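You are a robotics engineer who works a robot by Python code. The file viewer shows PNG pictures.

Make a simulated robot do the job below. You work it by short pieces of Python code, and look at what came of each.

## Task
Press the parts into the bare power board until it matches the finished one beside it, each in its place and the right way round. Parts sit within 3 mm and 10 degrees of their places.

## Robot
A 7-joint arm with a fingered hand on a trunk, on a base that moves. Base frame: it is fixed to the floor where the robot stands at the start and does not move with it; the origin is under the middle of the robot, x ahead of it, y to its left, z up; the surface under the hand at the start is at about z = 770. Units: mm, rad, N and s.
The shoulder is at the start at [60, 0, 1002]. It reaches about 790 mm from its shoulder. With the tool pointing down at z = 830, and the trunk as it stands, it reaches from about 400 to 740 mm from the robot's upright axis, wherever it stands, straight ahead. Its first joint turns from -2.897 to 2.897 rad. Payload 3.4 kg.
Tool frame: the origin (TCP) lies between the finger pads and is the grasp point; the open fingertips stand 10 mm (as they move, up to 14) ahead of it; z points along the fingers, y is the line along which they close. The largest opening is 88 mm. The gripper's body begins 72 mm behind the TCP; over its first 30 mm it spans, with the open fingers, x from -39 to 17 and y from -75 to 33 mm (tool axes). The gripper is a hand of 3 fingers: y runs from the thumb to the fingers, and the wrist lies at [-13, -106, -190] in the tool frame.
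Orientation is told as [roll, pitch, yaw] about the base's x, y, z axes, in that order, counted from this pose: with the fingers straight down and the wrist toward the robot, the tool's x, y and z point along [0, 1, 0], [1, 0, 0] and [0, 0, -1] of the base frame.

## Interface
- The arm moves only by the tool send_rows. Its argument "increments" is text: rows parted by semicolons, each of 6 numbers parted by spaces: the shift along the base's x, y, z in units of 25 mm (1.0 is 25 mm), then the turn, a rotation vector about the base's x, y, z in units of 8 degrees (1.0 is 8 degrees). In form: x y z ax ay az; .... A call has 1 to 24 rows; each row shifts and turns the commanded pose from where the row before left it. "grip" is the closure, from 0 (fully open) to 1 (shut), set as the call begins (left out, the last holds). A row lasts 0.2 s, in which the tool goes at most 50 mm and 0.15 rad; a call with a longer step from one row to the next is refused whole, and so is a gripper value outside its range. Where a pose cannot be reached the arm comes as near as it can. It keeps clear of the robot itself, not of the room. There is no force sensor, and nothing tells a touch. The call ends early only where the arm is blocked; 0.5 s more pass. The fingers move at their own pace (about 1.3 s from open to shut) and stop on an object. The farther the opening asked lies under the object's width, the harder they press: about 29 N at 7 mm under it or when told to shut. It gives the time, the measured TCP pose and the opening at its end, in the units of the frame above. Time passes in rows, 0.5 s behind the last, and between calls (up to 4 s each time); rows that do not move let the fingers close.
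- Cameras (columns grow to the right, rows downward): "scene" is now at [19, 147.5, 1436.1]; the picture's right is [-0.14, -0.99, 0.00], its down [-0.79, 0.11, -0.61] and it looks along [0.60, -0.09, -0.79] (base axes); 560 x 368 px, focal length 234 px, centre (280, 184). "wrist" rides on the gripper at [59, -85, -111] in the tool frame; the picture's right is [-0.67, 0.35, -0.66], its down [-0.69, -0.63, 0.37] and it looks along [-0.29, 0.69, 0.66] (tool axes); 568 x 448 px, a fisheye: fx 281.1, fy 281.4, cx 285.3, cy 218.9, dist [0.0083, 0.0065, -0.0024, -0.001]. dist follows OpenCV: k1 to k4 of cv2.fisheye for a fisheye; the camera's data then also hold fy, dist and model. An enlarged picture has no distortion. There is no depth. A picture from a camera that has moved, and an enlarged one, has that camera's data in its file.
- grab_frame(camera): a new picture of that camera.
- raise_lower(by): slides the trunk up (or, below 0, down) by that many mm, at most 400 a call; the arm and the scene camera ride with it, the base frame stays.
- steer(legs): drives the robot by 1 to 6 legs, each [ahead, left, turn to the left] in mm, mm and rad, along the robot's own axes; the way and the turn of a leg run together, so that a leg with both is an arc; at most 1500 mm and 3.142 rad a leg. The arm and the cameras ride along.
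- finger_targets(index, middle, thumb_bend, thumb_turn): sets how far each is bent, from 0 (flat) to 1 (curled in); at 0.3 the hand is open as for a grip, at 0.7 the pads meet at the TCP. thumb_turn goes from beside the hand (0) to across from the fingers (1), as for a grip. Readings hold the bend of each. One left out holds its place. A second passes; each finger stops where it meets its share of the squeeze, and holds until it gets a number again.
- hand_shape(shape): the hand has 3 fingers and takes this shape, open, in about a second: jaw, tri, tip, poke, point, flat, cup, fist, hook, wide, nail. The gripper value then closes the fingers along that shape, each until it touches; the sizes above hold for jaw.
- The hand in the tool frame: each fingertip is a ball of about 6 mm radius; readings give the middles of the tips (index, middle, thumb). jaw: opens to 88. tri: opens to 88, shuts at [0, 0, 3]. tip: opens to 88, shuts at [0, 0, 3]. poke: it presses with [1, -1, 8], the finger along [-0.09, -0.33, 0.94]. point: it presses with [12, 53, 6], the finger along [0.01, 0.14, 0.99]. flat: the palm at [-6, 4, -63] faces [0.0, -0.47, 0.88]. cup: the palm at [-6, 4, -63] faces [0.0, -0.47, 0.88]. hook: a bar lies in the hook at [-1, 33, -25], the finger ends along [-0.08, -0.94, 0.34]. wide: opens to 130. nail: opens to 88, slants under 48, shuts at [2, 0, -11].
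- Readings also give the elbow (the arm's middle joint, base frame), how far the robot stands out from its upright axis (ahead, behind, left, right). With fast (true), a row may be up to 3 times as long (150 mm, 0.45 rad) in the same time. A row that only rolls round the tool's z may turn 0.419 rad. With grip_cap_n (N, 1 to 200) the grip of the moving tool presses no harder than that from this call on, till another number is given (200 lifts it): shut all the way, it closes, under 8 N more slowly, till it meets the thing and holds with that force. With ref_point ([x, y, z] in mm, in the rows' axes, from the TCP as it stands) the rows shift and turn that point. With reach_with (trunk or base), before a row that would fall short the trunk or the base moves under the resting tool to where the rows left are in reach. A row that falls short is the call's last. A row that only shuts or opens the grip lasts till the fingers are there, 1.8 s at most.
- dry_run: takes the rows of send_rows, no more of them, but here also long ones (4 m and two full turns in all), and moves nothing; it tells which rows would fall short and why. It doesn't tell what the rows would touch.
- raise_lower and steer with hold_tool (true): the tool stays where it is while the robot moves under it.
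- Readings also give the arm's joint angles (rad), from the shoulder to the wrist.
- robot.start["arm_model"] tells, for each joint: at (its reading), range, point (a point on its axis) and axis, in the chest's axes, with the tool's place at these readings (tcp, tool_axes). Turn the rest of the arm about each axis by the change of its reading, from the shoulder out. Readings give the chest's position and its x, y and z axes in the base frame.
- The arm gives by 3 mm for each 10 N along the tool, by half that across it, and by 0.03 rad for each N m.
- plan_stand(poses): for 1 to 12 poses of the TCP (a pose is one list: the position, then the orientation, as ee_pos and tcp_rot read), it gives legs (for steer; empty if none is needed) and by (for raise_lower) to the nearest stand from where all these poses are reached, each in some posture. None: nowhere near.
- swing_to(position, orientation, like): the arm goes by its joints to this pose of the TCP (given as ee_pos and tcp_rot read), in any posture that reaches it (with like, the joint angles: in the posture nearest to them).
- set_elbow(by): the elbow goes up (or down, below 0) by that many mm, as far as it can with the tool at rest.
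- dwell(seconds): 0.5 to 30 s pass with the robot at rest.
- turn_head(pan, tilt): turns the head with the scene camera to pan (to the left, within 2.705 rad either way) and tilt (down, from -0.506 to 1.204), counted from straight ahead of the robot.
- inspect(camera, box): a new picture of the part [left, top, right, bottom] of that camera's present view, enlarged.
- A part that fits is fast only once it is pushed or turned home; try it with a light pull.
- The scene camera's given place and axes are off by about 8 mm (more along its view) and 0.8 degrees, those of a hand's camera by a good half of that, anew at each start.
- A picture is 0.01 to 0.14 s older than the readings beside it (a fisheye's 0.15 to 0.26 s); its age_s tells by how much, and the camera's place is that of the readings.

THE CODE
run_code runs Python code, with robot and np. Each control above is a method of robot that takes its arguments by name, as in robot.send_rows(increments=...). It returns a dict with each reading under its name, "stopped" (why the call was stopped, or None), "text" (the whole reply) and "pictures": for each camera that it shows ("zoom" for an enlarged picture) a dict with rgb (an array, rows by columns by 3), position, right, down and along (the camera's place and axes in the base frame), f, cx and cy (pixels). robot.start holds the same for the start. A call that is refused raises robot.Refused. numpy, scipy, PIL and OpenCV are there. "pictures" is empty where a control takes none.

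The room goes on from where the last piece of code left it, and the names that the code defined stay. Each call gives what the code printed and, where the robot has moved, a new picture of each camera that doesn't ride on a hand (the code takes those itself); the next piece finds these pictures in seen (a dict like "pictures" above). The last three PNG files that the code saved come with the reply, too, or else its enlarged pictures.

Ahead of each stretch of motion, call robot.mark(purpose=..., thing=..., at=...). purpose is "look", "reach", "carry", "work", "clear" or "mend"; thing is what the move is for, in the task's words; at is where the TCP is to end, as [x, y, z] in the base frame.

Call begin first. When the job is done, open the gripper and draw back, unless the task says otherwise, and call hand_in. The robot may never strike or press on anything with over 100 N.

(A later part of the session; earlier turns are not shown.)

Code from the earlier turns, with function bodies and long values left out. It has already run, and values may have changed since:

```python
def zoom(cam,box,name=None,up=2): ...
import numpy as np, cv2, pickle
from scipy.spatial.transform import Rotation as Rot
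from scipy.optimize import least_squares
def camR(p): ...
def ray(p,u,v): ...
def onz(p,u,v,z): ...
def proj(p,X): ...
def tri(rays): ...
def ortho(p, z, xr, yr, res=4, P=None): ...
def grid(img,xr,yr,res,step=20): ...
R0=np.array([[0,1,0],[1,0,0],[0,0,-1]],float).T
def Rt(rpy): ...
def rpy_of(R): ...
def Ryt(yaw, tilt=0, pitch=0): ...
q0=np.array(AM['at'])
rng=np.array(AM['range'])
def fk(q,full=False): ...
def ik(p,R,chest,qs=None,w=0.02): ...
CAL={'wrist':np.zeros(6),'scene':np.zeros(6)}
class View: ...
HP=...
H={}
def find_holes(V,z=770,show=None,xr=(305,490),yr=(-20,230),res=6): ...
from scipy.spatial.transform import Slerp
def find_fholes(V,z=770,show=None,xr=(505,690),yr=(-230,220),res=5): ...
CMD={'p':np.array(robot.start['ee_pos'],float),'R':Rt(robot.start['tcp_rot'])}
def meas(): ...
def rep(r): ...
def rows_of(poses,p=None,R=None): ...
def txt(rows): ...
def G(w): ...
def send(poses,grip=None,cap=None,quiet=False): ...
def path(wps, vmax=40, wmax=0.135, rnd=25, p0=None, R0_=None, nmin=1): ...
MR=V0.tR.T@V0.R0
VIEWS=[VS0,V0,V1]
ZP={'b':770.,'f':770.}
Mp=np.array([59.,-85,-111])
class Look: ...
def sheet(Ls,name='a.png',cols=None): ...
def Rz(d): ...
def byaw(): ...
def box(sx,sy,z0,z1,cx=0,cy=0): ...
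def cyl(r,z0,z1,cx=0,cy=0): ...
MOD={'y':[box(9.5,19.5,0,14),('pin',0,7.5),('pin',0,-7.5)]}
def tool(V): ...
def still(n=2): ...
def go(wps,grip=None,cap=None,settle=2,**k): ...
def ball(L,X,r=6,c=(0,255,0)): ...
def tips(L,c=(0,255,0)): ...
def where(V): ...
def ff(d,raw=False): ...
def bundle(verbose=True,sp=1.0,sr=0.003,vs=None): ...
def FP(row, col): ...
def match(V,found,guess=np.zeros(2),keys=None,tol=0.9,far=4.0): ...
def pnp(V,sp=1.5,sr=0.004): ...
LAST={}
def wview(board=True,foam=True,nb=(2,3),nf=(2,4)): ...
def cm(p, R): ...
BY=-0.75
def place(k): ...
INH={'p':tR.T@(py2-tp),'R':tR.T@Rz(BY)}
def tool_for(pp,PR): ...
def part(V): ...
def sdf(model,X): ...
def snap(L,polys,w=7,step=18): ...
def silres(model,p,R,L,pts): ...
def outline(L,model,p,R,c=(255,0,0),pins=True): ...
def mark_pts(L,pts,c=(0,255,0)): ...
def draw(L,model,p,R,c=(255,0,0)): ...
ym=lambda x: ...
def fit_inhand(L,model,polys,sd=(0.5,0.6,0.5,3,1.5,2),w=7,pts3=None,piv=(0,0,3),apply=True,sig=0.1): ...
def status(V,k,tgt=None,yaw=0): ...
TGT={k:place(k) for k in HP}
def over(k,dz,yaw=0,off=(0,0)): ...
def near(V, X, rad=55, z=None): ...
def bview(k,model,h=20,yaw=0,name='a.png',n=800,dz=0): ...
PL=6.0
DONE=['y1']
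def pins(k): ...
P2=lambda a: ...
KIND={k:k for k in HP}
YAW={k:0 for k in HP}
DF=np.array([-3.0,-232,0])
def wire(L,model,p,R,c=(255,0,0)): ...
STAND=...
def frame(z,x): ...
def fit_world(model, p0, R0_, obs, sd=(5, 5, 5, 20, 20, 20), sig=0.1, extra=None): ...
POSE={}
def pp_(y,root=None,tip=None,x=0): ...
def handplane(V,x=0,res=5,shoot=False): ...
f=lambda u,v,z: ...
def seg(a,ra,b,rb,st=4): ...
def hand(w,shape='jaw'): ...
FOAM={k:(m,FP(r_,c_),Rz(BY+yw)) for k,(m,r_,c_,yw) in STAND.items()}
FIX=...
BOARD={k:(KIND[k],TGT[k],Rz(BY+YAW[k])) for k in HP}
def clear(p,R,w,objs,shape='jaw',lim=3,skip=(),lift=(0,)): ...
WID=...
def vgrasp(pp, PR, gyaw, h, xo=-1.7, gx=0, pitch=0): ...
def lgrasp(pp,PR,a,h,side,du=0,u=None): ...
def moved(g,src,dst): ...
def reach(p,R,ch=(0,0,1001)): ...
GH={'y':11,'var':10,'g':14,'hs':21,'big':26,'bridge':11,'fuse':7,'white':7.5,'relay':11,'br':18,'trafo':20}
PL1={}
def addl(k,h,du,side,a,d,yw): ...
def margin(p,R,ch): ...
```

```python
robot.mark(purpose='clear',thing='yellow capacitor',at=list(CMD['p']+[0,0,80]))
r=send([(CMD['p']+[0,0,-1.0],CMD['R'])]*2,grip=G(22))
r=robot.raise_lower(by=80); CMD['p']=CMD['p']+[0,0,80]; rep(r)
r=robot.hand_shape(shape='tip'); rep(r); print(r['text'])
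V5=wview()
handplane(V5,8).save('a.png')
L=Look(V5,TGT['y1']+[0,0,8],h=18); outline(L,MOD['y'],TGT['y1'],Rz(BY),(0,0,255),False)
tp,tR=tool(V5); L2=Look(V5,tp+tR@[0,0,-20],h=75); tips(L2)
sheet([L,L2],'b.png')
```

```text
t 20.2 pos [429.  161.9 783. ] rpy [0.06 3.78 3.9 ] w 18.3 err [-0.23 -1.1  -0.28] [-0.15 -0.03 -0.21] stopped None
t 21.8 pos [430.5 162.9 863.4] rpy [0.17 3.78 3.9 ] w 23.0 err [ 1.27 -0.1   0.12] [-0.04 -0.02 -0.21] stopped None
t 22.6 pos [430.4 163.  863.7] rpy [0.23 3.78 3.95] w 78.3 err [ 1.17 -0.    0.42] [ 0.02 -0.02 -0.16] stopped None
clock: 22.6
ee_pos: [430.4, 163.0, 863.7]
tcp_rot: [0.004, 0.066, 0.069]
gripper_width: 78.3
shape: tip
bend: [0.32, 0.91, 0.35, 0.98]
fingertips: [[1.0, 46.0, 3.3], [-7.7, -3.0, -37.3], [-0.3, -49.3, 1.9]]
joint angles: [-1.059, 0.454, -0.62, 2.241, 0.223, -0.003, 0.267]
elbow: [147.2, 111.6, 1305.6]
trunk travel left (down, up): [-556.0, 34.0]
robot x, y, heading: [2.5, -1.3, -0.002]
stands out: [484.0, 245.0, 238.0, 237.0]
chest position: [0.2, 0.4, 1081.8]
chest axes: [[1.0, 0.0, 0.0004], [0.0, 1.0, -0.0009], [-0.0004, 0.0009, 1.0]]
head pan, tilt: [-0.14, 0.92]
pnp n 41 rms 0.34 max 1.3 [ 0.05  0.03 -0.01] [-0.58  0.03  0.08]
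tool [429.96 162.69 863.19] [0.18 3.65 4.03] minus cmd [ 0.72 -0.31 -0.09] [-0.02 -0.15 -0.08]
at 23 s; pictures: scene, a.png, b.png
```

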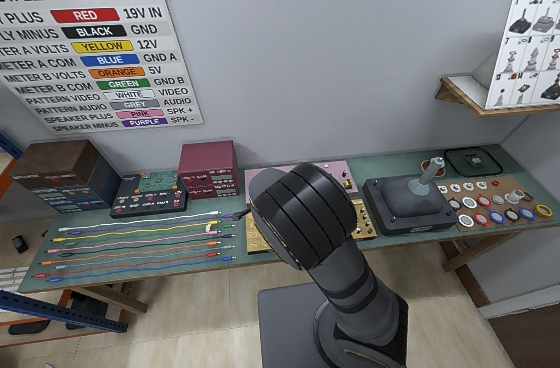

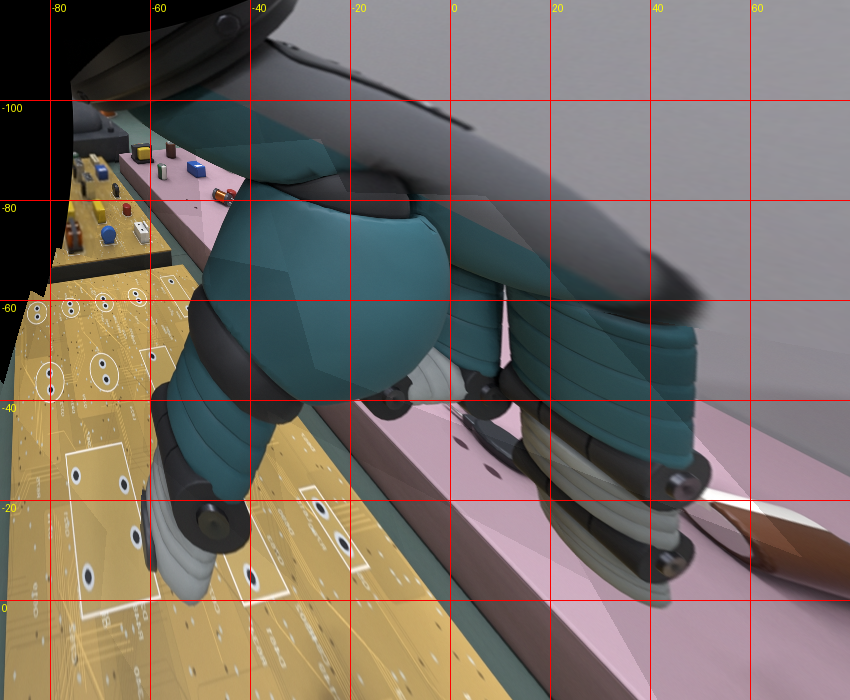

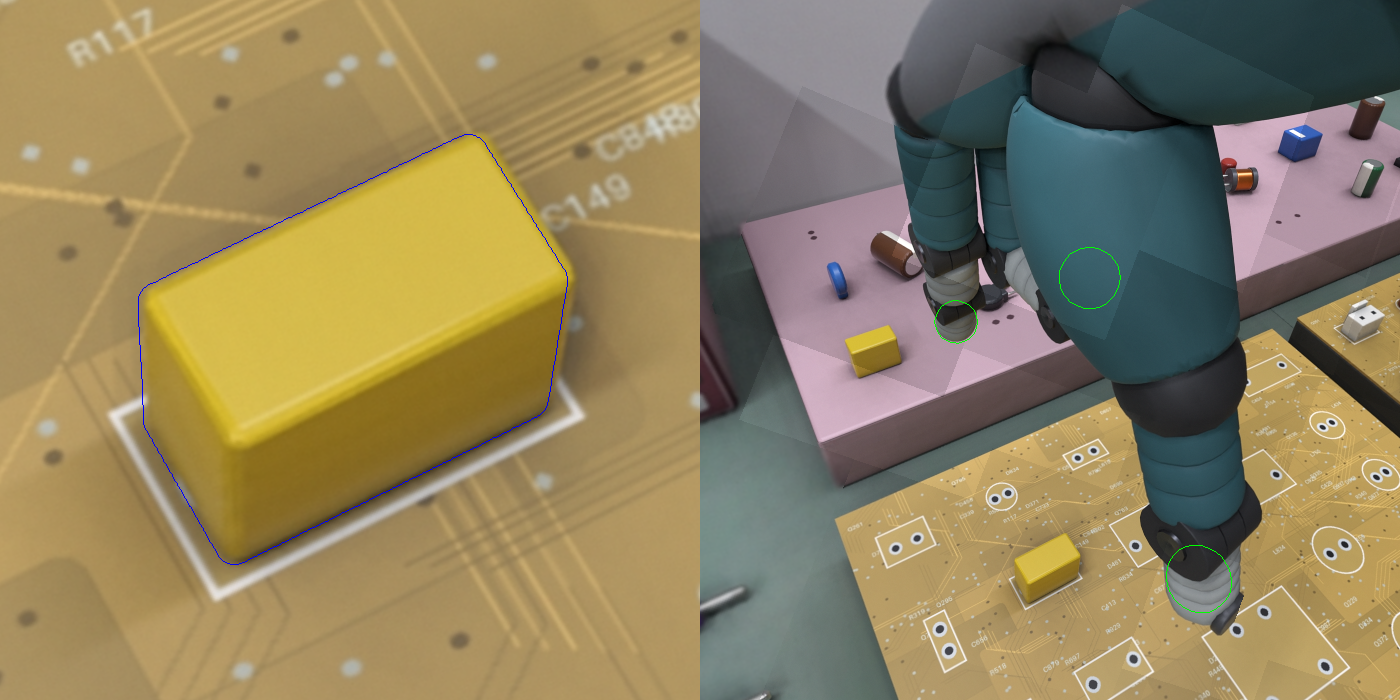

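```python
def hand(w,shape='jaw'):
    t=w/2+6; S=[]
    I=lambda xs,ys: np.interp(t,xs,ys)
    for x in ((5.5,-9) if shape=='jaw' else (0.5,)):
        tip=(x,t,3.4); d=(x+(1 if x==.5 else 0),I([6,10.3,17.5,35,50],[18,21,24.6,40.4,50]),I([6,10.3,17.5,35,50],[-3.5,-4.7,-7.4,-9.2,-10.5])); m=(x*1.1+(4 if x==.5 else 0),I([6,10.3,17.5,35,50],[27,29.5,31.6,40.2,45]),I([10.3,17.5,35,50],[-26.4,-28,-30,-31.6])); k=(x*1.3+(8 if x==.5 else 0),27,-60)
        S+=[seg(tip,6,d,7.3,3),seg(d,7.3,m,8.5),seg(m,8.5,k,11)]
    if shape!='jaw': S+=[seg((-12,27,-60),11,(-11,29,-26),8.5),seg((-11,29,-26),8.5,(-9,3,-25),7.5),seg((-9,3,-25),7.5,(-7.7,-3,-37),6)]
    d=(0,-I([7.4,19,36.5,50],[16,27,42,47]),I([7.4,19,50],[-12.5,-15,-15])); m=(0,-I([7.4,19,36.5],[30,35,39]),-48)
    S+=[seg((0,-t,3),6.3,d,8.5,3),seg(d,8.5,m,12),seg(m,12,(0,-22,-68),19),seg((-3,10,-72),20,(-8,-25,-92),26,8),seg((-8,-25,-92),26,(-11,-52,-117),33,8),seg((-11,-52,-117),33,(-13,-106,-190),48,10),seg((55,-81,-109),19,(58,-88,-122),19),seg((55,-85,-120),10,(10,-75,-140),12,8)]
    return np.concatenate(S)
def ytp(R):
    # R = Ryt(yaw,tilt,pitch)
    a=Rot.from_matrix(R0.T@R).as_euler('ZYX',degrees=True); return np.array([-a[0],a[1],a[2]])
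def ytp2(R):
    # yaw, pitch, tilt: the pinch axis stays level while the hand tilts about it
    a=Rot.from_matrix(R0.T@R).as_euler('ZXY',degrees=True); return np.array([-a[0],a[1],a[2]])
def from_ytp2(a): return R0@Rot.from_euler('ZXY',[-a[0],a[1],a[2]],degrees=True).as_matrix()
def transit(p1,R1,zc,up=12,down=12,p0=None,Ra=None,wrap=0,vmax=40,wmax=0.135,d1=(0,0,1),vup=None):
    # rise, arc over at height zc while turning, sink
    p0=CMD['p'] if p0 is None else p0; Ra=CMD['R'] if Ra is None else Ra; p1=np.array(p1,float)
    a0,a1=ytp2(Ra),ytp2(R1); a1[0]+=wrap
    A=p0+[0,0,up]; B=p1+np.array(d1,float)*down
    ca=np.r_[A[:2],max(A[2],(8*zc-A[2]-B[2])/6)]; cb=np.r_[B[:2],max(B[2],(8*zc-A[2]-B[2])/6)]
    P=[];Rs=[]
    for t in np.arange(20)/20: P.append(p0+t*(A-p0)); Rs.append(Ra)
    for t in np.arange(200)/200:
        P.append((1-t)**3*A+3*(1-t)**2*t*ca+3*(1-t)*t*t*cb+t**3*B); s=t*t*(3-2*t); Rs.append(from_ytp2(a0+s*(a1-a0)))
    for t in np.arange(21)/20: P.append(B+t*(p1-B)); Rs.append(R1)
    P=np.array(P); Q=Rot.from_matrix(np.array(Rs)); dp=np.linalg.norm(np.diff(P,axis=0),axis=1); dr=(Q[1:]*Q[:-1].inv()).magnitude()
    dist=np.r_[0,np.cumsum(dp)]; mid=(dist[1:]+dist[:-1])/2
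    v=np.minimum(np.minimum((vup or 8)+0.55*mid,7+0.55*(dist[-1]-mid)),vmax)
    T=np.r_[0,np.cumsum(np.maximum(dp/v,dr/wmax)+1e-6)]; n=int(np.ceil(T[-1])); ts=np.linspace(0,T[-1],n+1)[1:]
    sl=Slerp(T,Q)
    return [(np.array([np.interp(t,T,P[:,i]) for i in range(3)]),sl(min(t,T[-1])).as_matrix()) for t in ts]
def world(skip=()):
    return {**{k:v for k,v in FOAM.items() if k not in skip},**FIX,**{'B'+k:BOARD[k] for k in DONE}}
SHAPE={'s':'tip'}
def check(ps,w,skip=(),lim=4,dry=True,held=None):
    W=world(skip); bad={}
    for i,(p,R) in enumerate(ps):
        for k,d in clear(p,R,w,W,SHAPE['s'],lim).items():
            if d<bad.get(k,(0,99))[1]: bad[k]=(i,d)
        if held:
            X=(INH['p']+np.array([[x,y,z] for x in(-held[0],held[0]) for y in(-held[1],held[1]) for z in(-6,0,held[2])])@INH['R'].T)@R.T+p
            for k,(m,pp,PR) in W.items():
                d=sdf(MOD[m],(X-pp)@PR).min()
                if d<lim and d<bad.get('held-'+k,(0,99))[1]: bad['held-'+k]=(i,round(float(d),1))
    print(len(ps),'rows; near:',bad)
    if dry:
        q=ps if len(ps)<=24 else [ps[int(round(i))] for i in np.linspace(0,len(ps)-1,24)]
        print(robot.dry_run(increments=txt(rows_of(q)))['text'])
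_,pp,PR=FOAM['brL']; gb=lgrasp(pp,PR,45,16,-1); print(gb[0],ytp2(gb[1]),clear(*gb,24,world(['brL']),'tip',4))
ps=transit(*cm(gb[0]+[0,0,22],gb[1]),870,up=0,down=8); check(ps,26)
```

```text
[604.86 143.54 787.31] [-70.21   0.    45.12] {'foam': 2.0}
14 rows; near: {}
every row is in reach
fingertips at the last pose, as now bent (base frame): [[624.0, 101.0, 808.0], [573.0, 135.0, 832.0], [589.0, 191.0, 809.0]]
at 23 s; pictures: scene
```

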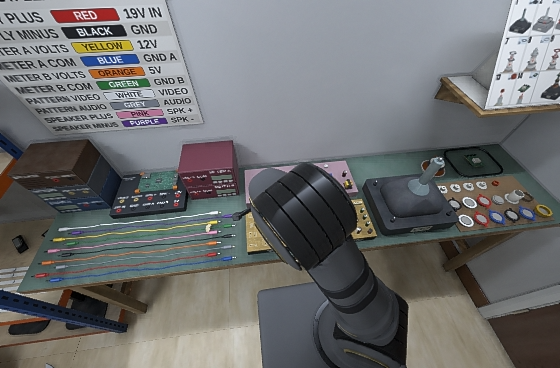

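```python
def run(ps,grip=None,cap=None,settle=2): return send(ps+[ps[-1]]*settle,grip,cap)
robot.mark(purpose='reach',thing='brown capacitor',at=list(gb[0]))
r=run(ps,grip=G(26)); print(r['joint angles'],r['fingertips'],r['chest position'])
V6=wview()
tp,tR=tool(V6); L=Look(V6,tp+[0,0,-10],h=36,n=900); tips(L); outline(L,MOD['br'],*POSE['br'])
sheet([L]); handplane(V6,8).save('b.png')
```

```text
t 26.3 pos [604.7 144.7 809.4] rpy [ 44.86  -0.11 -70.07] w 26.0 err [0.56 0.85 0.  ] [-0.22  0.05  0.06] stopped None
[-1.363, 1.693, -1.236, 1.606, 1.211, 0.318, 1.611] [[0.0, 18.4, 3.1], [-7.2, -2.7, -40.4], [-0.9, -20.6, 2.7]] [0.3, 0.7, 1081.8]
pnp n 12 rms 0.26 max 0.6 [-0.09 -0.09  0.12] [-0.12 -0.34 -3.73]
tool [604.26 145.72 810.59] [ 44.94   0.02 -69.97] minus cmd [0.13 1.87 1.19] [-0.06  0.02  0.16]
at 26 s; pictures: scene, a.png, b.png
```

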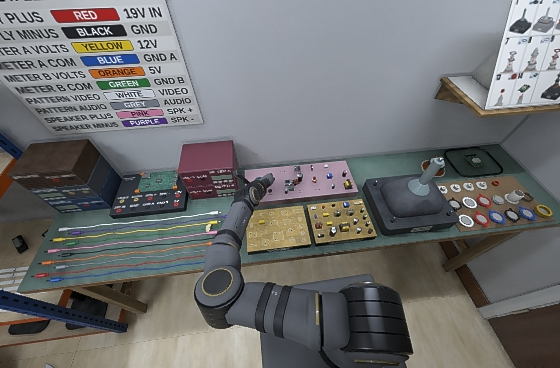

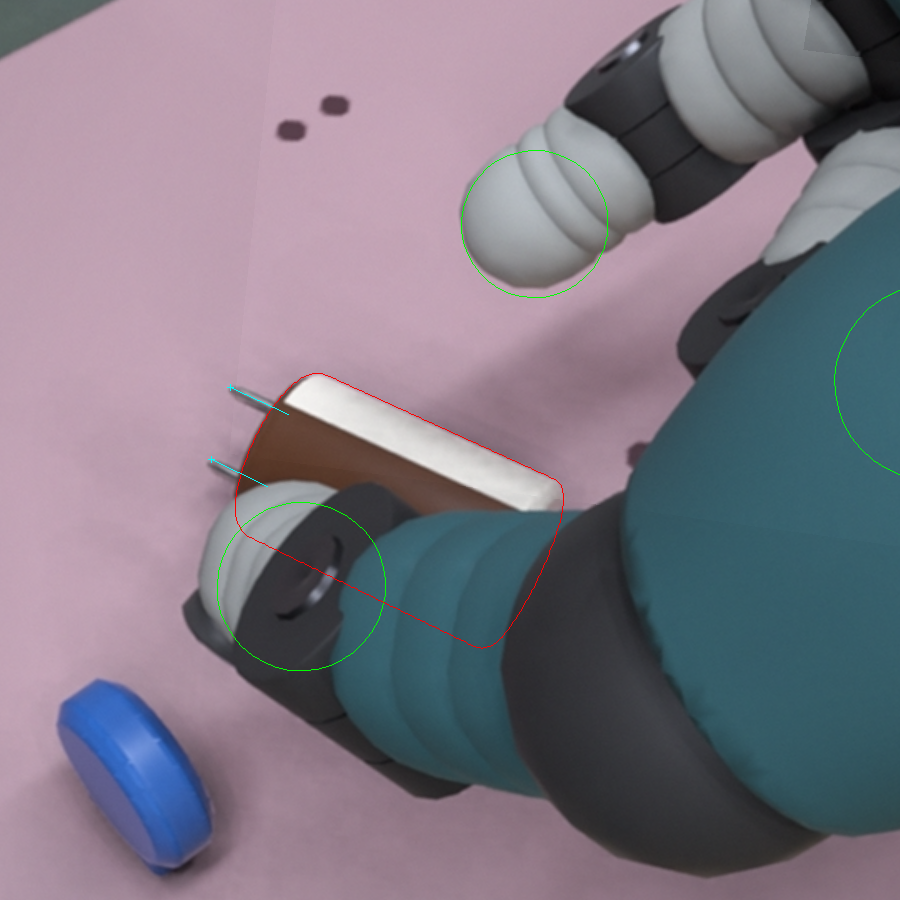

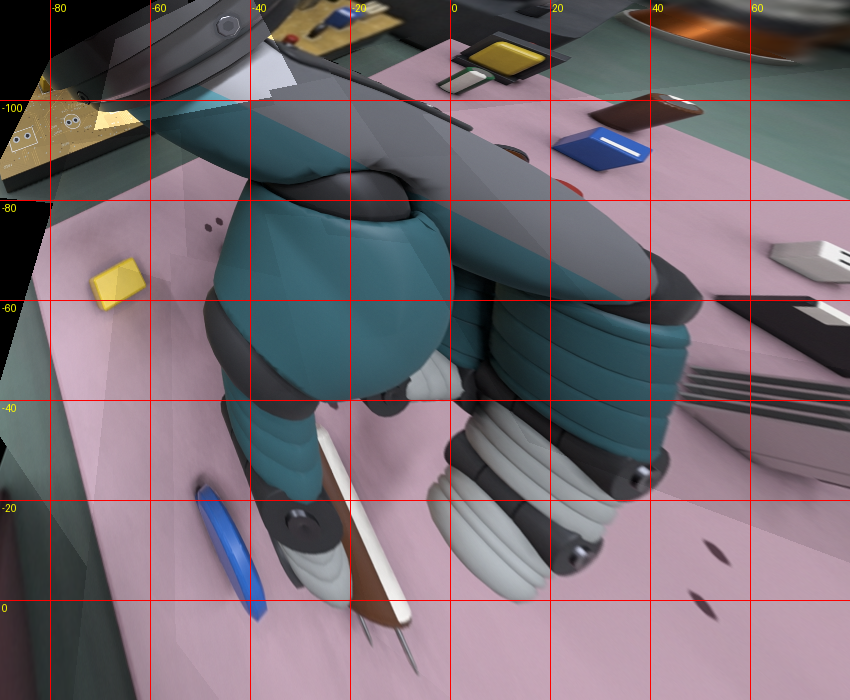

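```python
def grab(g,cap=18,vmax=10):
    go([cm(*g)],vmax=vmax,settle=0)
    send(still(1),grip=1,cap=cap,quiet=True); r=send(still(2)); print(r['fingertips'],r['bend'])
def take(V,pp,PR):
    tp,tR=tool(V); INH['p']=tR.T@(pp-tp); INH['R']=tR.T@PR; print('in hand',INH['p'])
grab(gb)
V7=wview(); take(V7,*POSE['br'])
L=Look(V7,POSE['br'][0]+POSE['br'][1]@[0,0,10],h=22,n=800); tips(L); outline(L,MOD['br'],*POSE['br']); sheet([L])
```

```text
t 27.6 pos [606.  142.3 788. ] rpy [ 45.09   0.17 -70.47] w 26.0 err [1.27 0.63 1.88] [ 0.09  0.11 -0.1 ] stopped None
t 29.7 pos [605.8 141.9 787.5] rpy [ 45.09   0.17 -70.47] w 9.7 err [1.07 0.23 1.38] [ 0.09  0.11 -0.1 ] stopped None
[[0.5, 10.6, 2.8], [-7.0, -2.2, -48.0], [1.2, -9.6, 1.8]] [0.65, 1.0, 0.66, 1.0]
pnp n 10 rms 0.51 max 1.7 [-0.14 -0.04  0.13] [-1.64  1.07  0.66]
tool [605.12 142.34 786.1 ] [ 45.14   0.26 -70.44] minus cmd [ 0.39  0.67 -0.02] [ 0.19  0.1  -0.07]
in hand [12.27 -1.29 13.78]
at 30 s; pictures: scene, a.png
```

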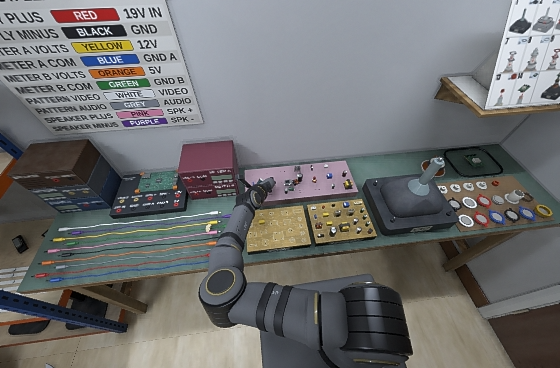

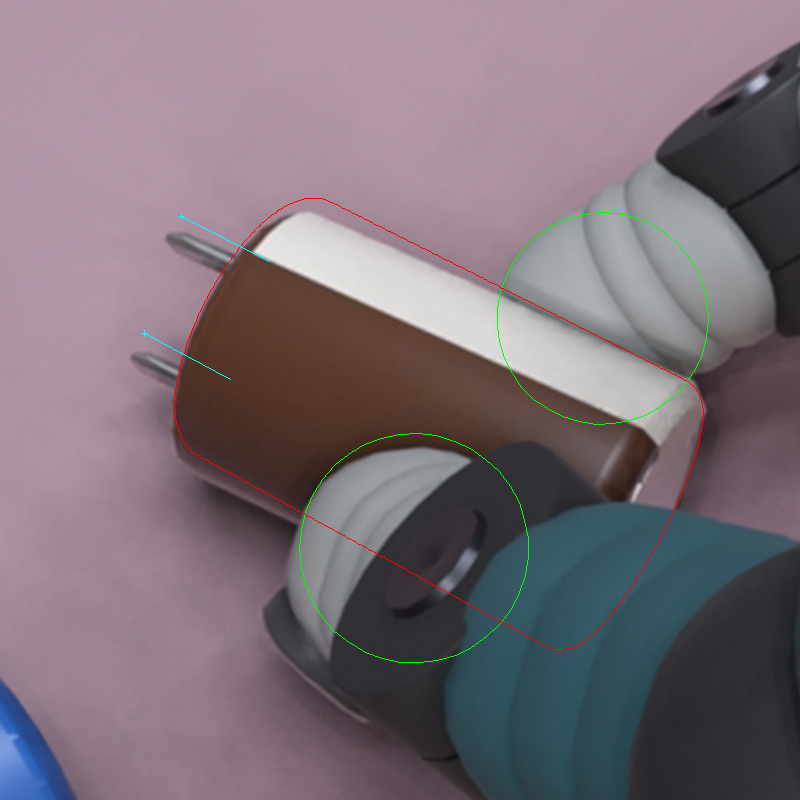

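```python
fit_inhand(L,MOD['br'],[[(320,217),(490,289)],[(195,481),(285,520)]],sd=(1,1,1,5,5,5),pts3=[((0,3.75,-PL),(164,237)),((0,-3.75,-PL),(130,357))]); sheet([L])
print(INH['p'],INH['R'].T@[0,0,3]-INH['R'].T@INH['p'])
g=tool_for(TGT['br1'],Rz(BY)); print(g[0],ytp2(g[1]),clear(*g,22,world(['brL']),'tip',5))
p,R=cm(*tool_for(TGT['br1']+[0,0,13],Rz(BY)))
ps=transit(p,R,850,up=15,down=15); check(ps,10,['brL'],held=(8,8,25))
```

```text
fit [ 0.03 -0.29 -0.07  3.31 -0.37 -2.21] sd [0.42 0.48 0.56 1.95 2.71 2.93] rms 0.15 pin shift (tool) [-0.15 -1.79 -0.08]
[12.16 -2.67 13.68] [ 1.88 -0.15 16.3 ]
[388.56  66.77 790.4 ] [ 32.08  -4.14 -44.65] {}
21 rows; near: {}
every row is in reach
fingertips at the last pose, as now bent (base frame): [[400.0, 70.0, 803.0], [369.0, 87.0, 843.0], [382.0, 59.0, 802.0]]
at 30 s; pictures: scene, a.png
```

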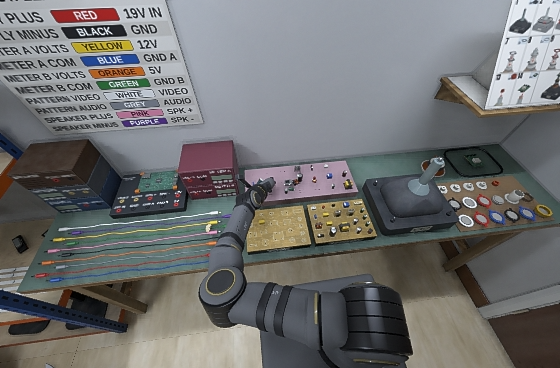

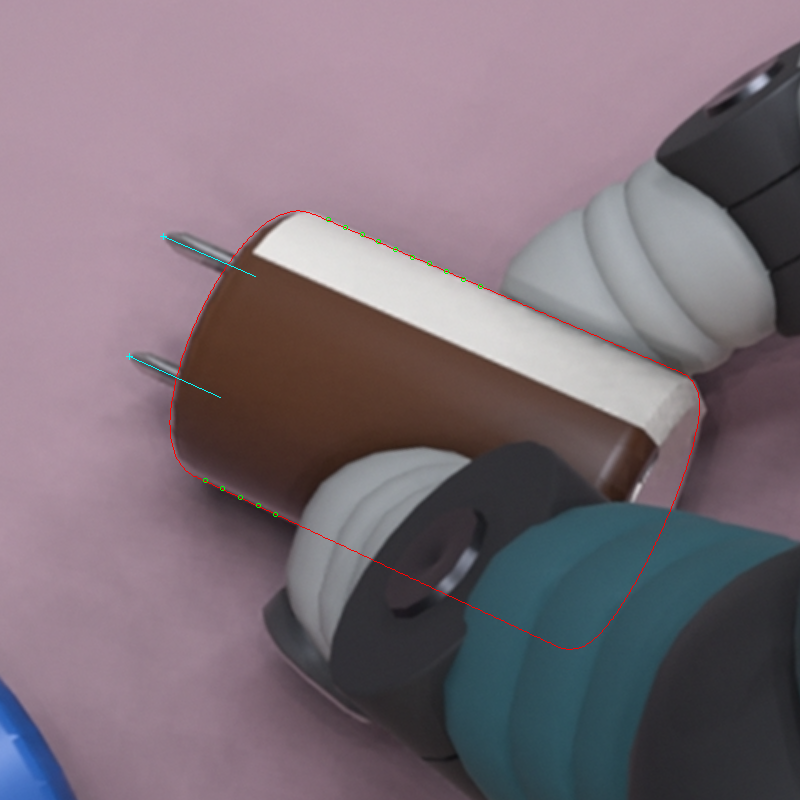

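```python
robot.mark(purpose='carry',thing='brown capacitor',at=list(g[0]))
r=run(ps); print(r['joint angles'],r['fingertips'],r['chest position'])
del FOAM['brL']
def sview(X,h=22,n=800):
    VS=View('scene'); VS.cover((325,485),(-5,215),ZP['b'],(2,2)); match(VS,find_holes(VS,z=ZP['b']),far=6); pnp(VS,3,0.005); return Look(VS,X,h=h,n=n)
L=bview('br1',MOD['br'],h=24,dz=6)
pp,PR=part(L.V); LS=sview(pp+[0,0,6],24); outline(LS,MOD['br'],pp,PR); sheet([L,LS])
```

```text
t 34.4 pos [388.9  64.6 804.1] rpy [-44.98  -4.24  31.86] w 9.8 err [ 0.73 -1.5   0.68] [-0.04 -0.16 -0.32] stopped None
[-1.672, 1.166, -0.806, 2.519, 0.559, -0.574, 0.023] [[1.1, 10.0, 2.8], [-6.5, -1.5, -48.9], [1.2, -9.6, 1.8]] [-1.0, 1.5, 1085.1]
pnp n 2 rms 1.08 max 1.5 [0.43 0.01 0.1 ] [ 0.85  1.86 -6.73]
tool [383.57  66.47 805.97] [-44.68  -4.04  32.38] minus cmd [-4.6   0.36  2.55] [0.11 0.17 0.23]
part-target [-5.01 -0.33 15.57] tips [-5.01 -0.34  9.57] rot [-0.08  0.07  0.3 ]
pnp n 33 rms 0.10 max 0.3 [ 0.07  0.01 -0.  ] [-0.15  0.29 -0.3 ]
at 34 s; pictures: scene, a.png
```

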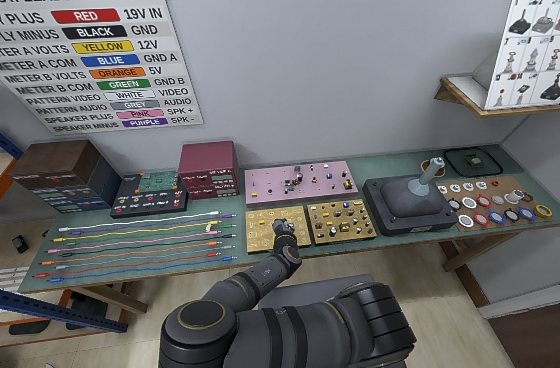

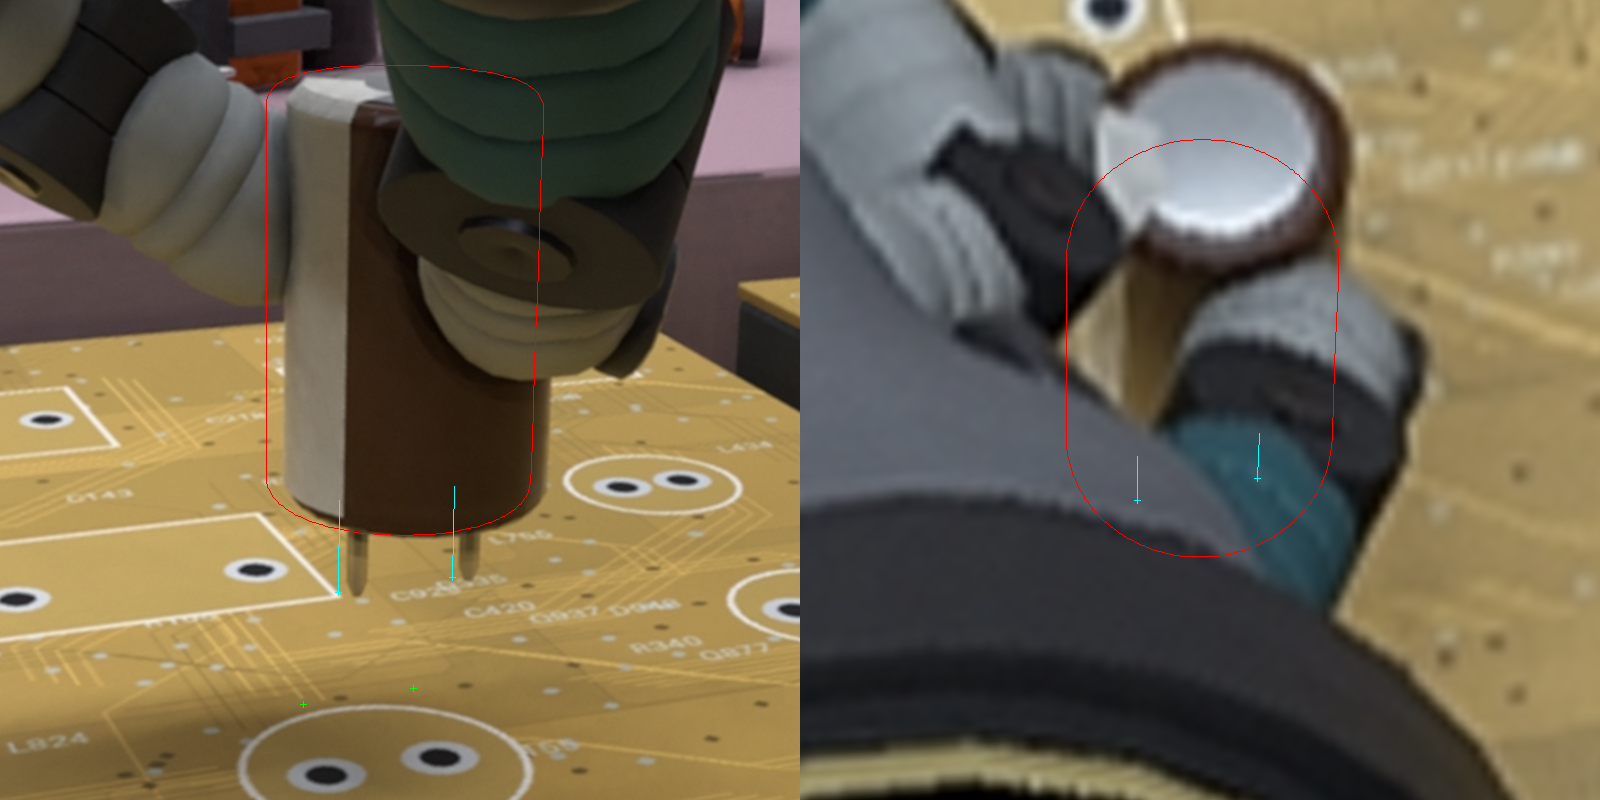

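```python
OFF0=np.array([0.8,0.4,0.1])
def set_tool(V,p,R):
    c=CAL['wrist']; Rn=R@MR; pn=p+R@Mp; Rc=Rn@Rot.from_rotvec(c[:3]).as_matrix(); pc=pn+Rn@c[3:]
    V.adj=np.zeros(6); Ra,pa=V.pose(); V.adj=np.r_[Rot.from_matrix(Ra.T@Rc).as_rotvec(),Ra.T@(pc-pa)]
def register(V,board=True,foam=True,span=4.0):
    det=[]
    if board: det+=[(V.tocam(f[:3])[0],0) for f in find_holes(V,z=ZP['b'])]
    if foam: det+=[(V.tocam(f[:3])[0],1) for f in find_fholes(V,z=ZP['f'])]
    V.obs={}
    if not det: print('NO LANDMARKS'); return
    D=np.array([d/np.linalg.norm(d) for d,_ in det]); typ=np.array([t for _,t in det]); keys=list(H); P=np.array([H[k] for k in keys]); kt=np.array([k[0]=='f' for k in keys])
    R,p=V.pose(); Dw=D@R.T; g=np.arange(-span,span+.01,0.5); best=(-1,None)
    zz=np.where(typ==1,ZP['f'],ZP['b']); pen=(typ[:,None]!=kt[None])*100
    for dz in g:
        X=p[:2]+Dw[:,:2]*((zz-p[2]-dz)/Dw[:,2])[:,None]; E=P[None,:,:2]-X[:,None]; ii,jj=np.nonzero((np.abs(E).max(2)<span+1.5)&(pen==0))
        if len(ii)==0: continue
        e=E[ii,jj]
        for t in e:
            sc=np.sum(np.maximum(0,1-np.linalg.norm(e-t,axis=1)/1.2))-0.02*(t@t+dz*dz)
            if sc>best[0]: best=(sc,np.r_[t,dz])
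    if best[1] is None: print('NO LANDMARKS'); return
    V.adj[3:]+=R.T@best[1]
    for tol in (1.3,0.7,0.5):
        R,p=V.pose(); Q=P-p; rr=np.linalg.norm(Q,axis=1); Dw=D@R.T
        d=np.linalg.norm(Q[None]/rr[None,:,None]-Dw[:,None],axis=2)*rr[None]+pen
        V.obs={keys[j]:D[i] for i,j in enumerate(d.argmin(1)) if d[i,j]<tol and d[:,j].argmin()==i}
        pnp(V,quiet=tol!=0.5)
def pnp(V,sp=1.5,sr=0.004,quiet=False):
    if not V.obs: print('NO LANDMARKS'); return
    P=np.array([H[k] for k in V.obs]); d=np.array(list(V.obs.values())); a0=getattr(V,'adj0',np.zeros(6))
    def f(x,raw=False):
        V.adj=x.copy(); q=V.tocam(P); q/=np.linalg.norm(q,axis=1)[:,None]; e=(q-d).ravel()/0.0002
        if raw: return e
        return np.r_[e/(1+(e/2)**2)**0.25,(x-a0)[:3]/sr,(x-a0)[3:]/sp]
    s=least_squares(f,V.adj,x_scale='jac'); e=f(s.x,True); sd=np.sqrt(np.diag(np.linalg.inv(s.jac.T@s.jac)))
    if not quiet: print('pnp n',len(P),'rms %.2f'%np.sqrt(np.mean(e**2)),'max %.1f'%np.abs(e).max(),'sd',sd[3:])
def wview(board=True,foam=True,nb=(2,3),nf=(2,4),span=4.0,init=None):
    V=View('wrist'); V.cmd=(CMD['p'].copy(),CMD['R'].copy())
    set_tool(V,CMD['p']+(OFF0 if init is None else init),CMD['R']); V.adj0=V.adj.copy()
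    if board: V.cover((325,485),(-5,215),ZP['b'],nb)
    if foam: V.cover((525,680),(-215,200),ZP['f'],nf)
    register(V,board,foam,span); where(V); LAST['V']=V; VIEWS.append(V)
    return V
VIEWS.pop()
L=bview('br1',MOD['br'],h=24,dz=6)
pp,PR=part(L.V); LS.reset(); outline(LS,MOD['br'],pp,PR); sheet([L,LS])
```

```text
pnp n 37 rms 0.52 max 1.6 sd [0.03 0.03 0.02]
tool [390.7   65.34 807.31] [-44.99  -4.21  32.09] minus cmd [ 2.53 -0.76  3.89] [-0.07 -0.15 -0.08]
part-target [ 2.22 -1.51 16.92] tips [ 2.24 -1.54 10.92] rot [-0.26 -0.25 -0.01]
at 34 s; pictures: a.png
```

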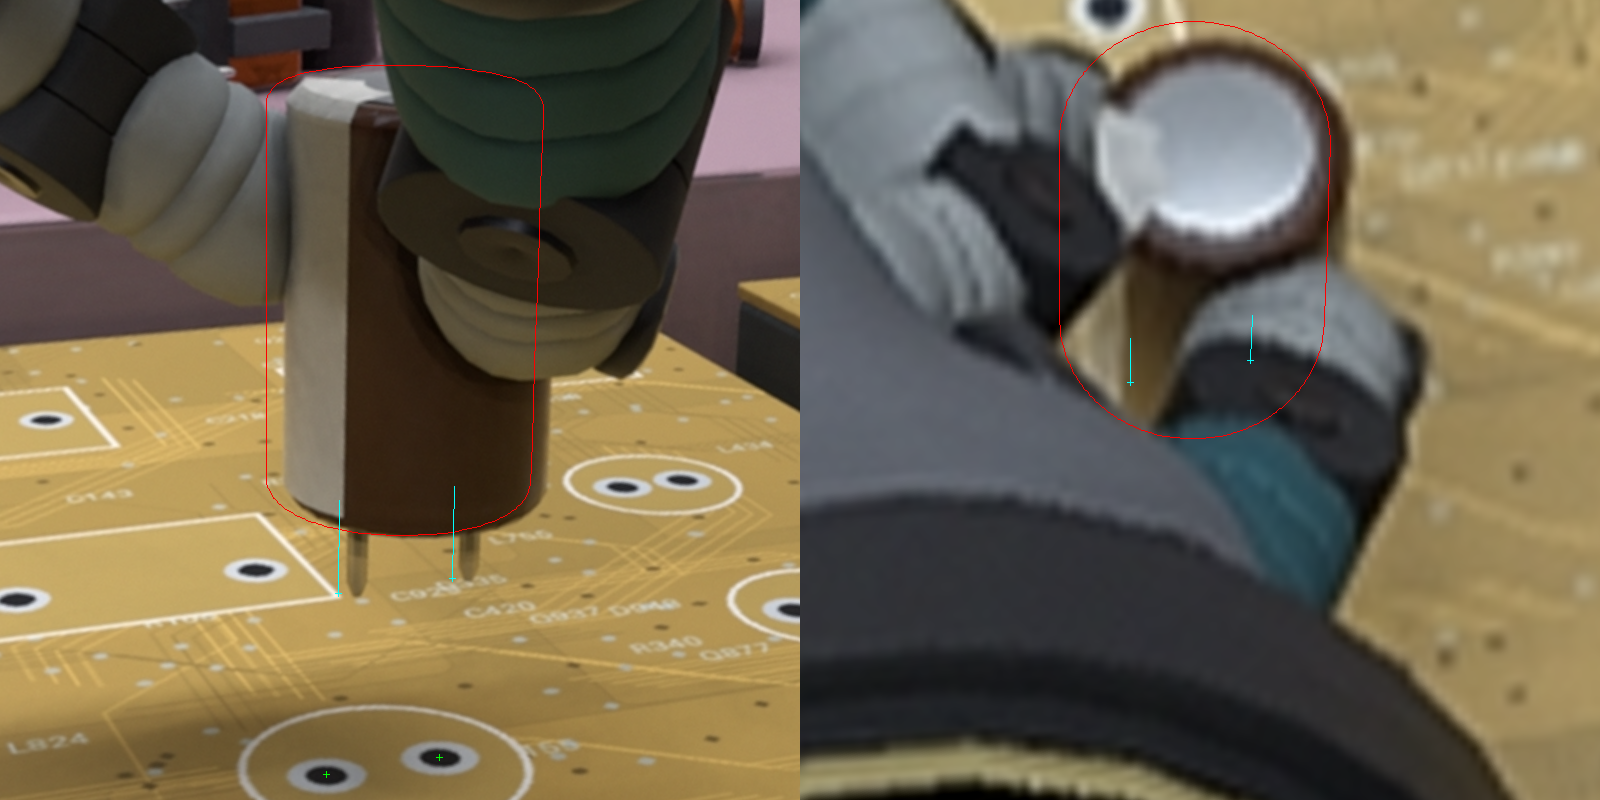

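```python
def fit2(model,obs,sd=(1,1,1,5,5,5),w=7,piv=(0,0,3),sig=0.1,show='a.png'):
    # obs: [(Look, point pairs, polylines)], the first from the wrist camera
    ob=[(L,pt or [],snap(L,po,w) if po else np.zeros((0,2))) for L,pt,po in obs]; tp,tR=tool(obs[0][0].V); p0,R0_=INH['p'].copy(),INH['R'].copy(); piv=np.array(piv,float); sd=np.array(sd,float)
    def pose(x):
        dR=Rot.from_rotvec(np.radians(x[3:])).as_matrix(); return piv+dR@(p0-piv)+x[:3],dR@R0_
    def f(x):
        p,R=pose(x); p,R=tp+tR@p,tR@R; out=[]
        for L,pt,sp in ob:
            k=1 if L.V.cam=='wrist' else 2.5
            if len(sp): e=silres(model,p,R,L,sp)/sig/k; out.append(e/(1+(e/1.5)**2)**0.3*0.6)
            for X,uv in pt: out.append((L.uv(p+R@np.array(X,float))[0]-uv)/2.5/k**.6)
        return np.concatenate(out+[x/sd])
    s=least_squares(f,np.zeros(6),jac=lambda x:np.array([(f(x+h)-f(x-h))/0.04 for h in np.eye(6)*0.02]).T); cov=np.linalg.inv(s.jac.T@s.jac)
    p,R=pose(s.x); print('fit',s.x,'sd',np.sqrt(np.diag(cov)),'rms %.2f'%np.sqrt(np.mean(s.fun**2)),'pinch in part',R.T@(piv-p))
    INH['p'],INH['R']=p,R
    for L,pt,sp in ob: L.reset(); outline(L,model,tp+tR@p,tR@R); mark_pts(L,sp)
    if show: sheet([o[0] for o in ob],show)
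fit2(MOD['br'],[(L,[((0,3.75,-PL),(358,600)),((0,-3.75,-PL),(469,583))],[[(290,115),(285,485)],[(549,390),(547,485)],[(300,511),(340,528)],[(375,535),(450,533)],[(490,527),(530,513)],[(305,83),(360,79)]]),(LS,[((0,0,25),(420,148))],[[(330,80),(370,48),(420,38),(480,50),(530,90),(553,150)]])])
status(L.V,'br1')
```

```text
fit [-0.15 -1.55 -0.28 -2.41  1.39 -2.09] sd [0.09 0.14 0.2  1.85 0.7  1.88] rms 0.66 pinch in part [ 3.29  0.54 16.1 ]
part-target [ 0.71 -2.06 17.12] tips [ 0.69 -1.97 11.12] rot [0.85 0.17 3.26]
at 34 s; pictures: a.png
```

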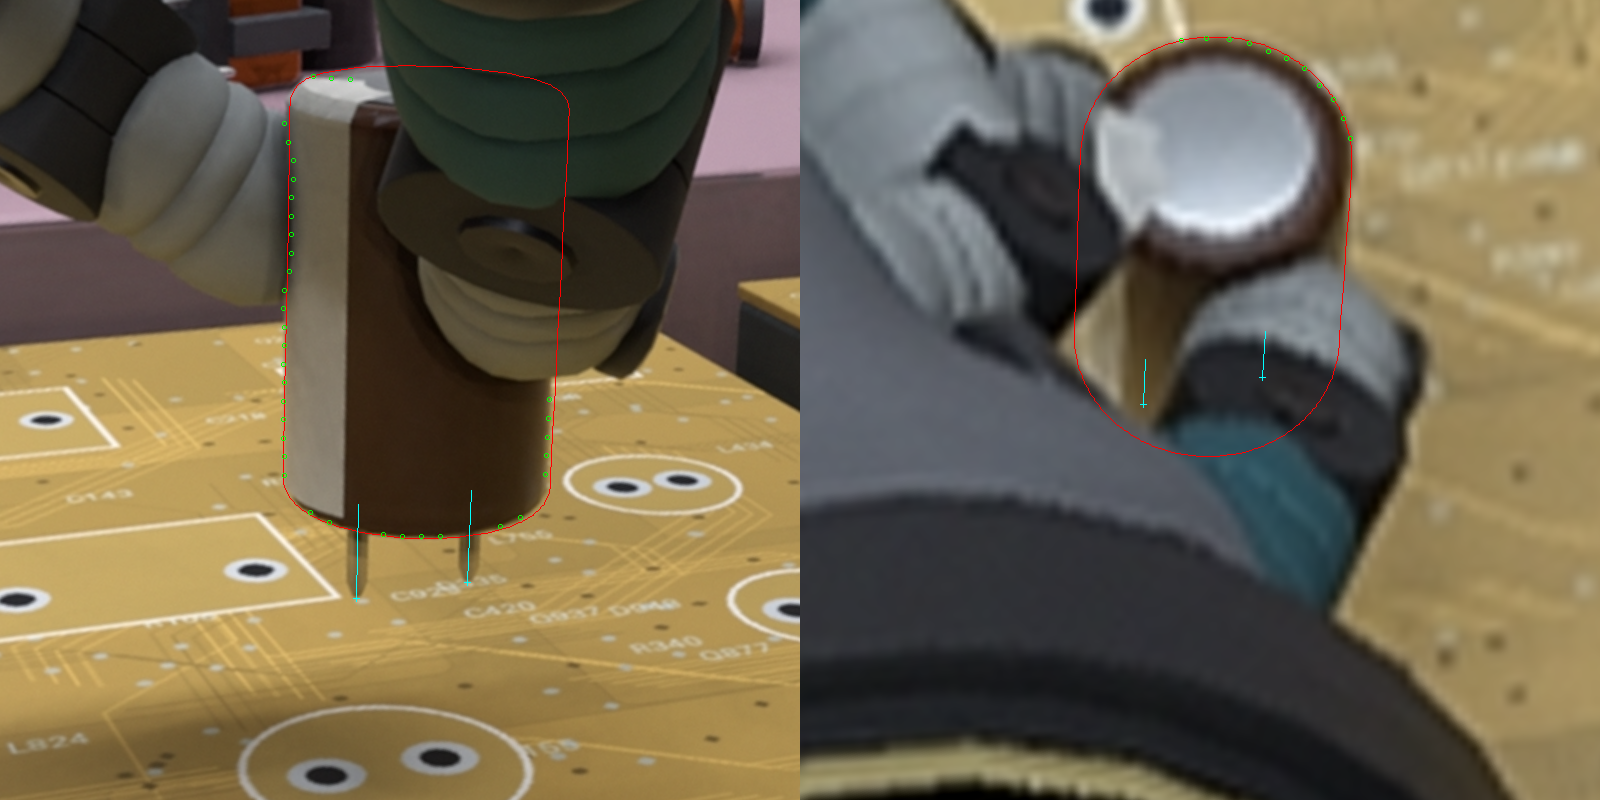

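```python
r=go([over('br1',7.2)],vmax=5)
L=bview('br1',MOD['br'],h=20,dz=6,n=900)
pp,PR=part(L.V); LS=sview(pp+[0,0,6],24,900); outline(LS,MOD['br'],pp,PR); sheet([L,LS])
```

```text
t 35.7 pos [389.1  68.2 796.3] rpy [-45.72  -4.13  28.99] w 9.8 err [ 1.57 -0.11  2.83] [ 0.11 -0.27  0.03] stopped None
pnp n 36 rms 0.52 max 3.9 sd [0.03 0.03 0.01]
tool [389.22  67.99 796.64] [-45.59  -4.25  29.3 ] minus cmd [ 1.69 -0.32  3.17] [ 0.29 -0.32  0.35]
part-target [-0.77  0.54  6.46] tips [-0.75  0.58  0.46] rot [ 0.36 -0.17  0.43]
pnp n 33 rms 0.09 max 0.3 sd [1.29 1.22 0.32]
at 36 s; pictures: scene, a.png
```

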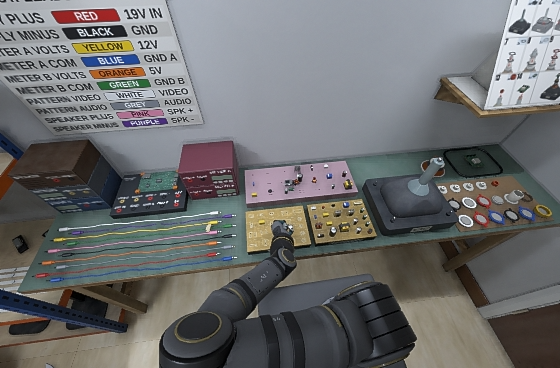

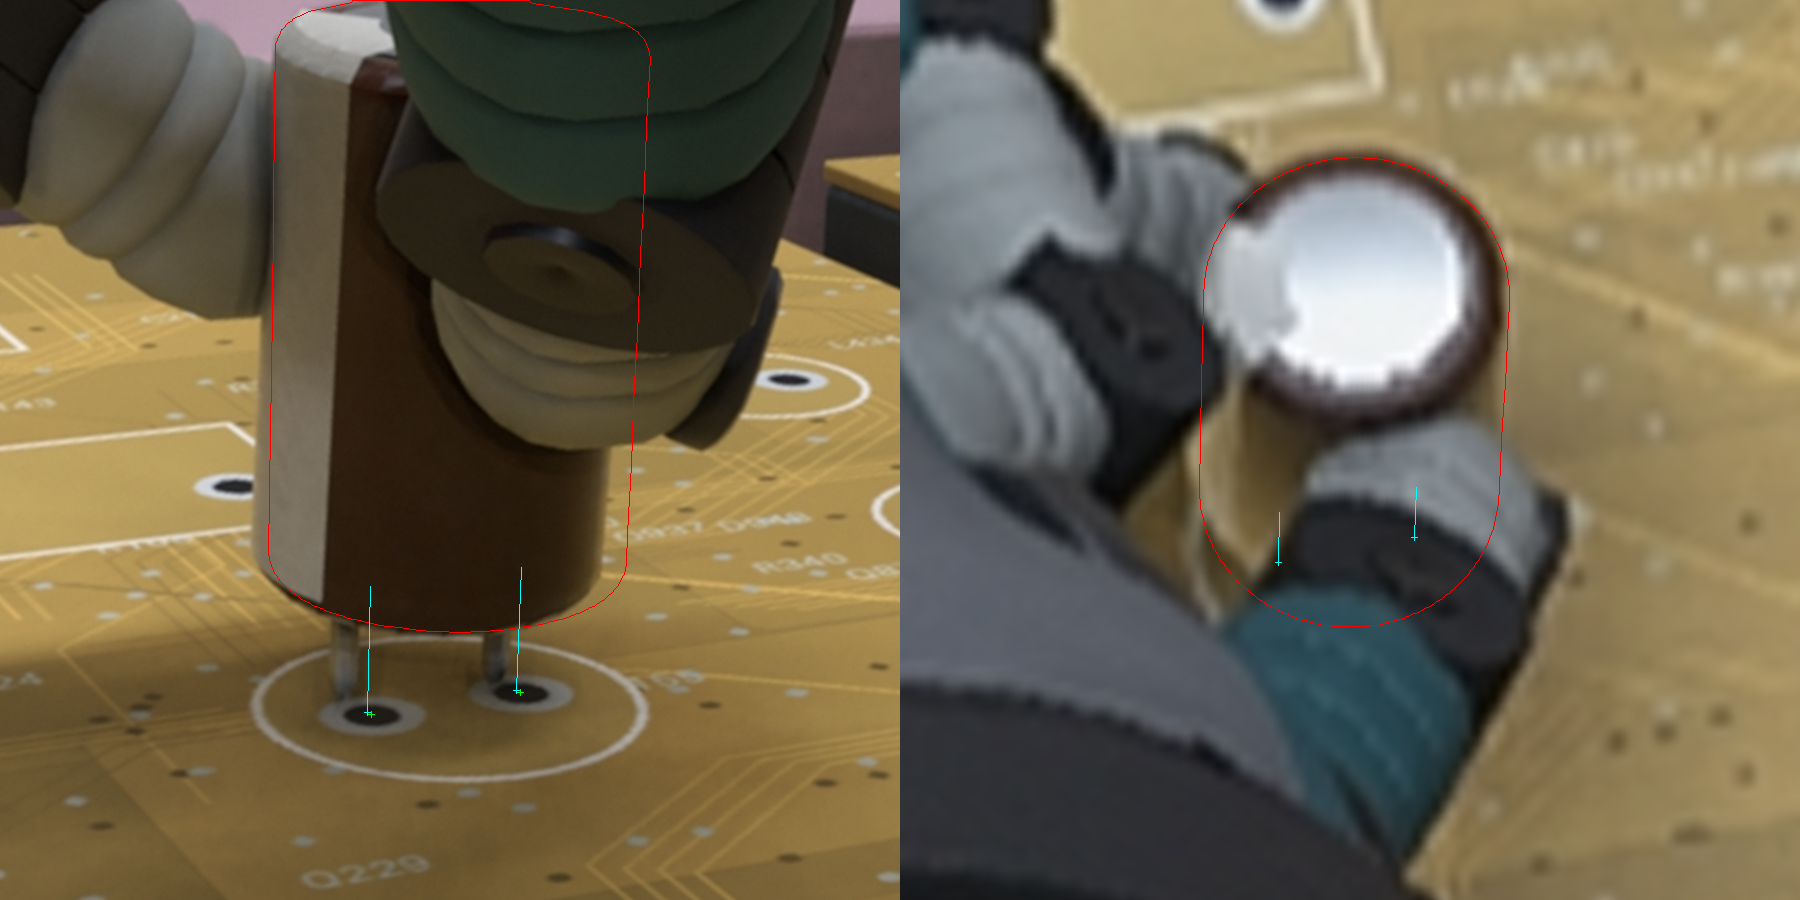

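```python
print(r['fingertips'],r['bend'])
fit2(MOD['br'],[(L,[((0,3.75,-PL),(343,705)),((0,-3.75,-PL),(494,685))],[[(262,325),(253,545)],[(609,460),(602,565)],[(275,583),(320,608)],[(370,626),(470,632)],[(520,624),(580,598)]]),(LS,[((0,0,25),(457,280))],[[(350,192),(400,162),(457,153),(520,167),(580,213),(608,280)]])],sd=(0.5,0.5,0.5,3,5,3))
status(L.V,'br1')
```

```text
[[1.1, 10.0, 2.8], [-6.5, -1.5, -48.9], [1.9, -9.6, 2.4]] [0.66, 1.0, 0.66, 1.0]
fit [-0.11  0.7   0.4  -1.49 -0.91  2.51] sd [0.09 0.13 0.19 1.28 0.58 1.29] rms 0.44 pinch in part [ 2.5   0.49 16.3 ]
part-target [0.84 0.79 6.16] tips [1.16 0.89 0.17] rot [ 0.99 -3.07 -0.33]
at 36 s; pictures: a.png
```

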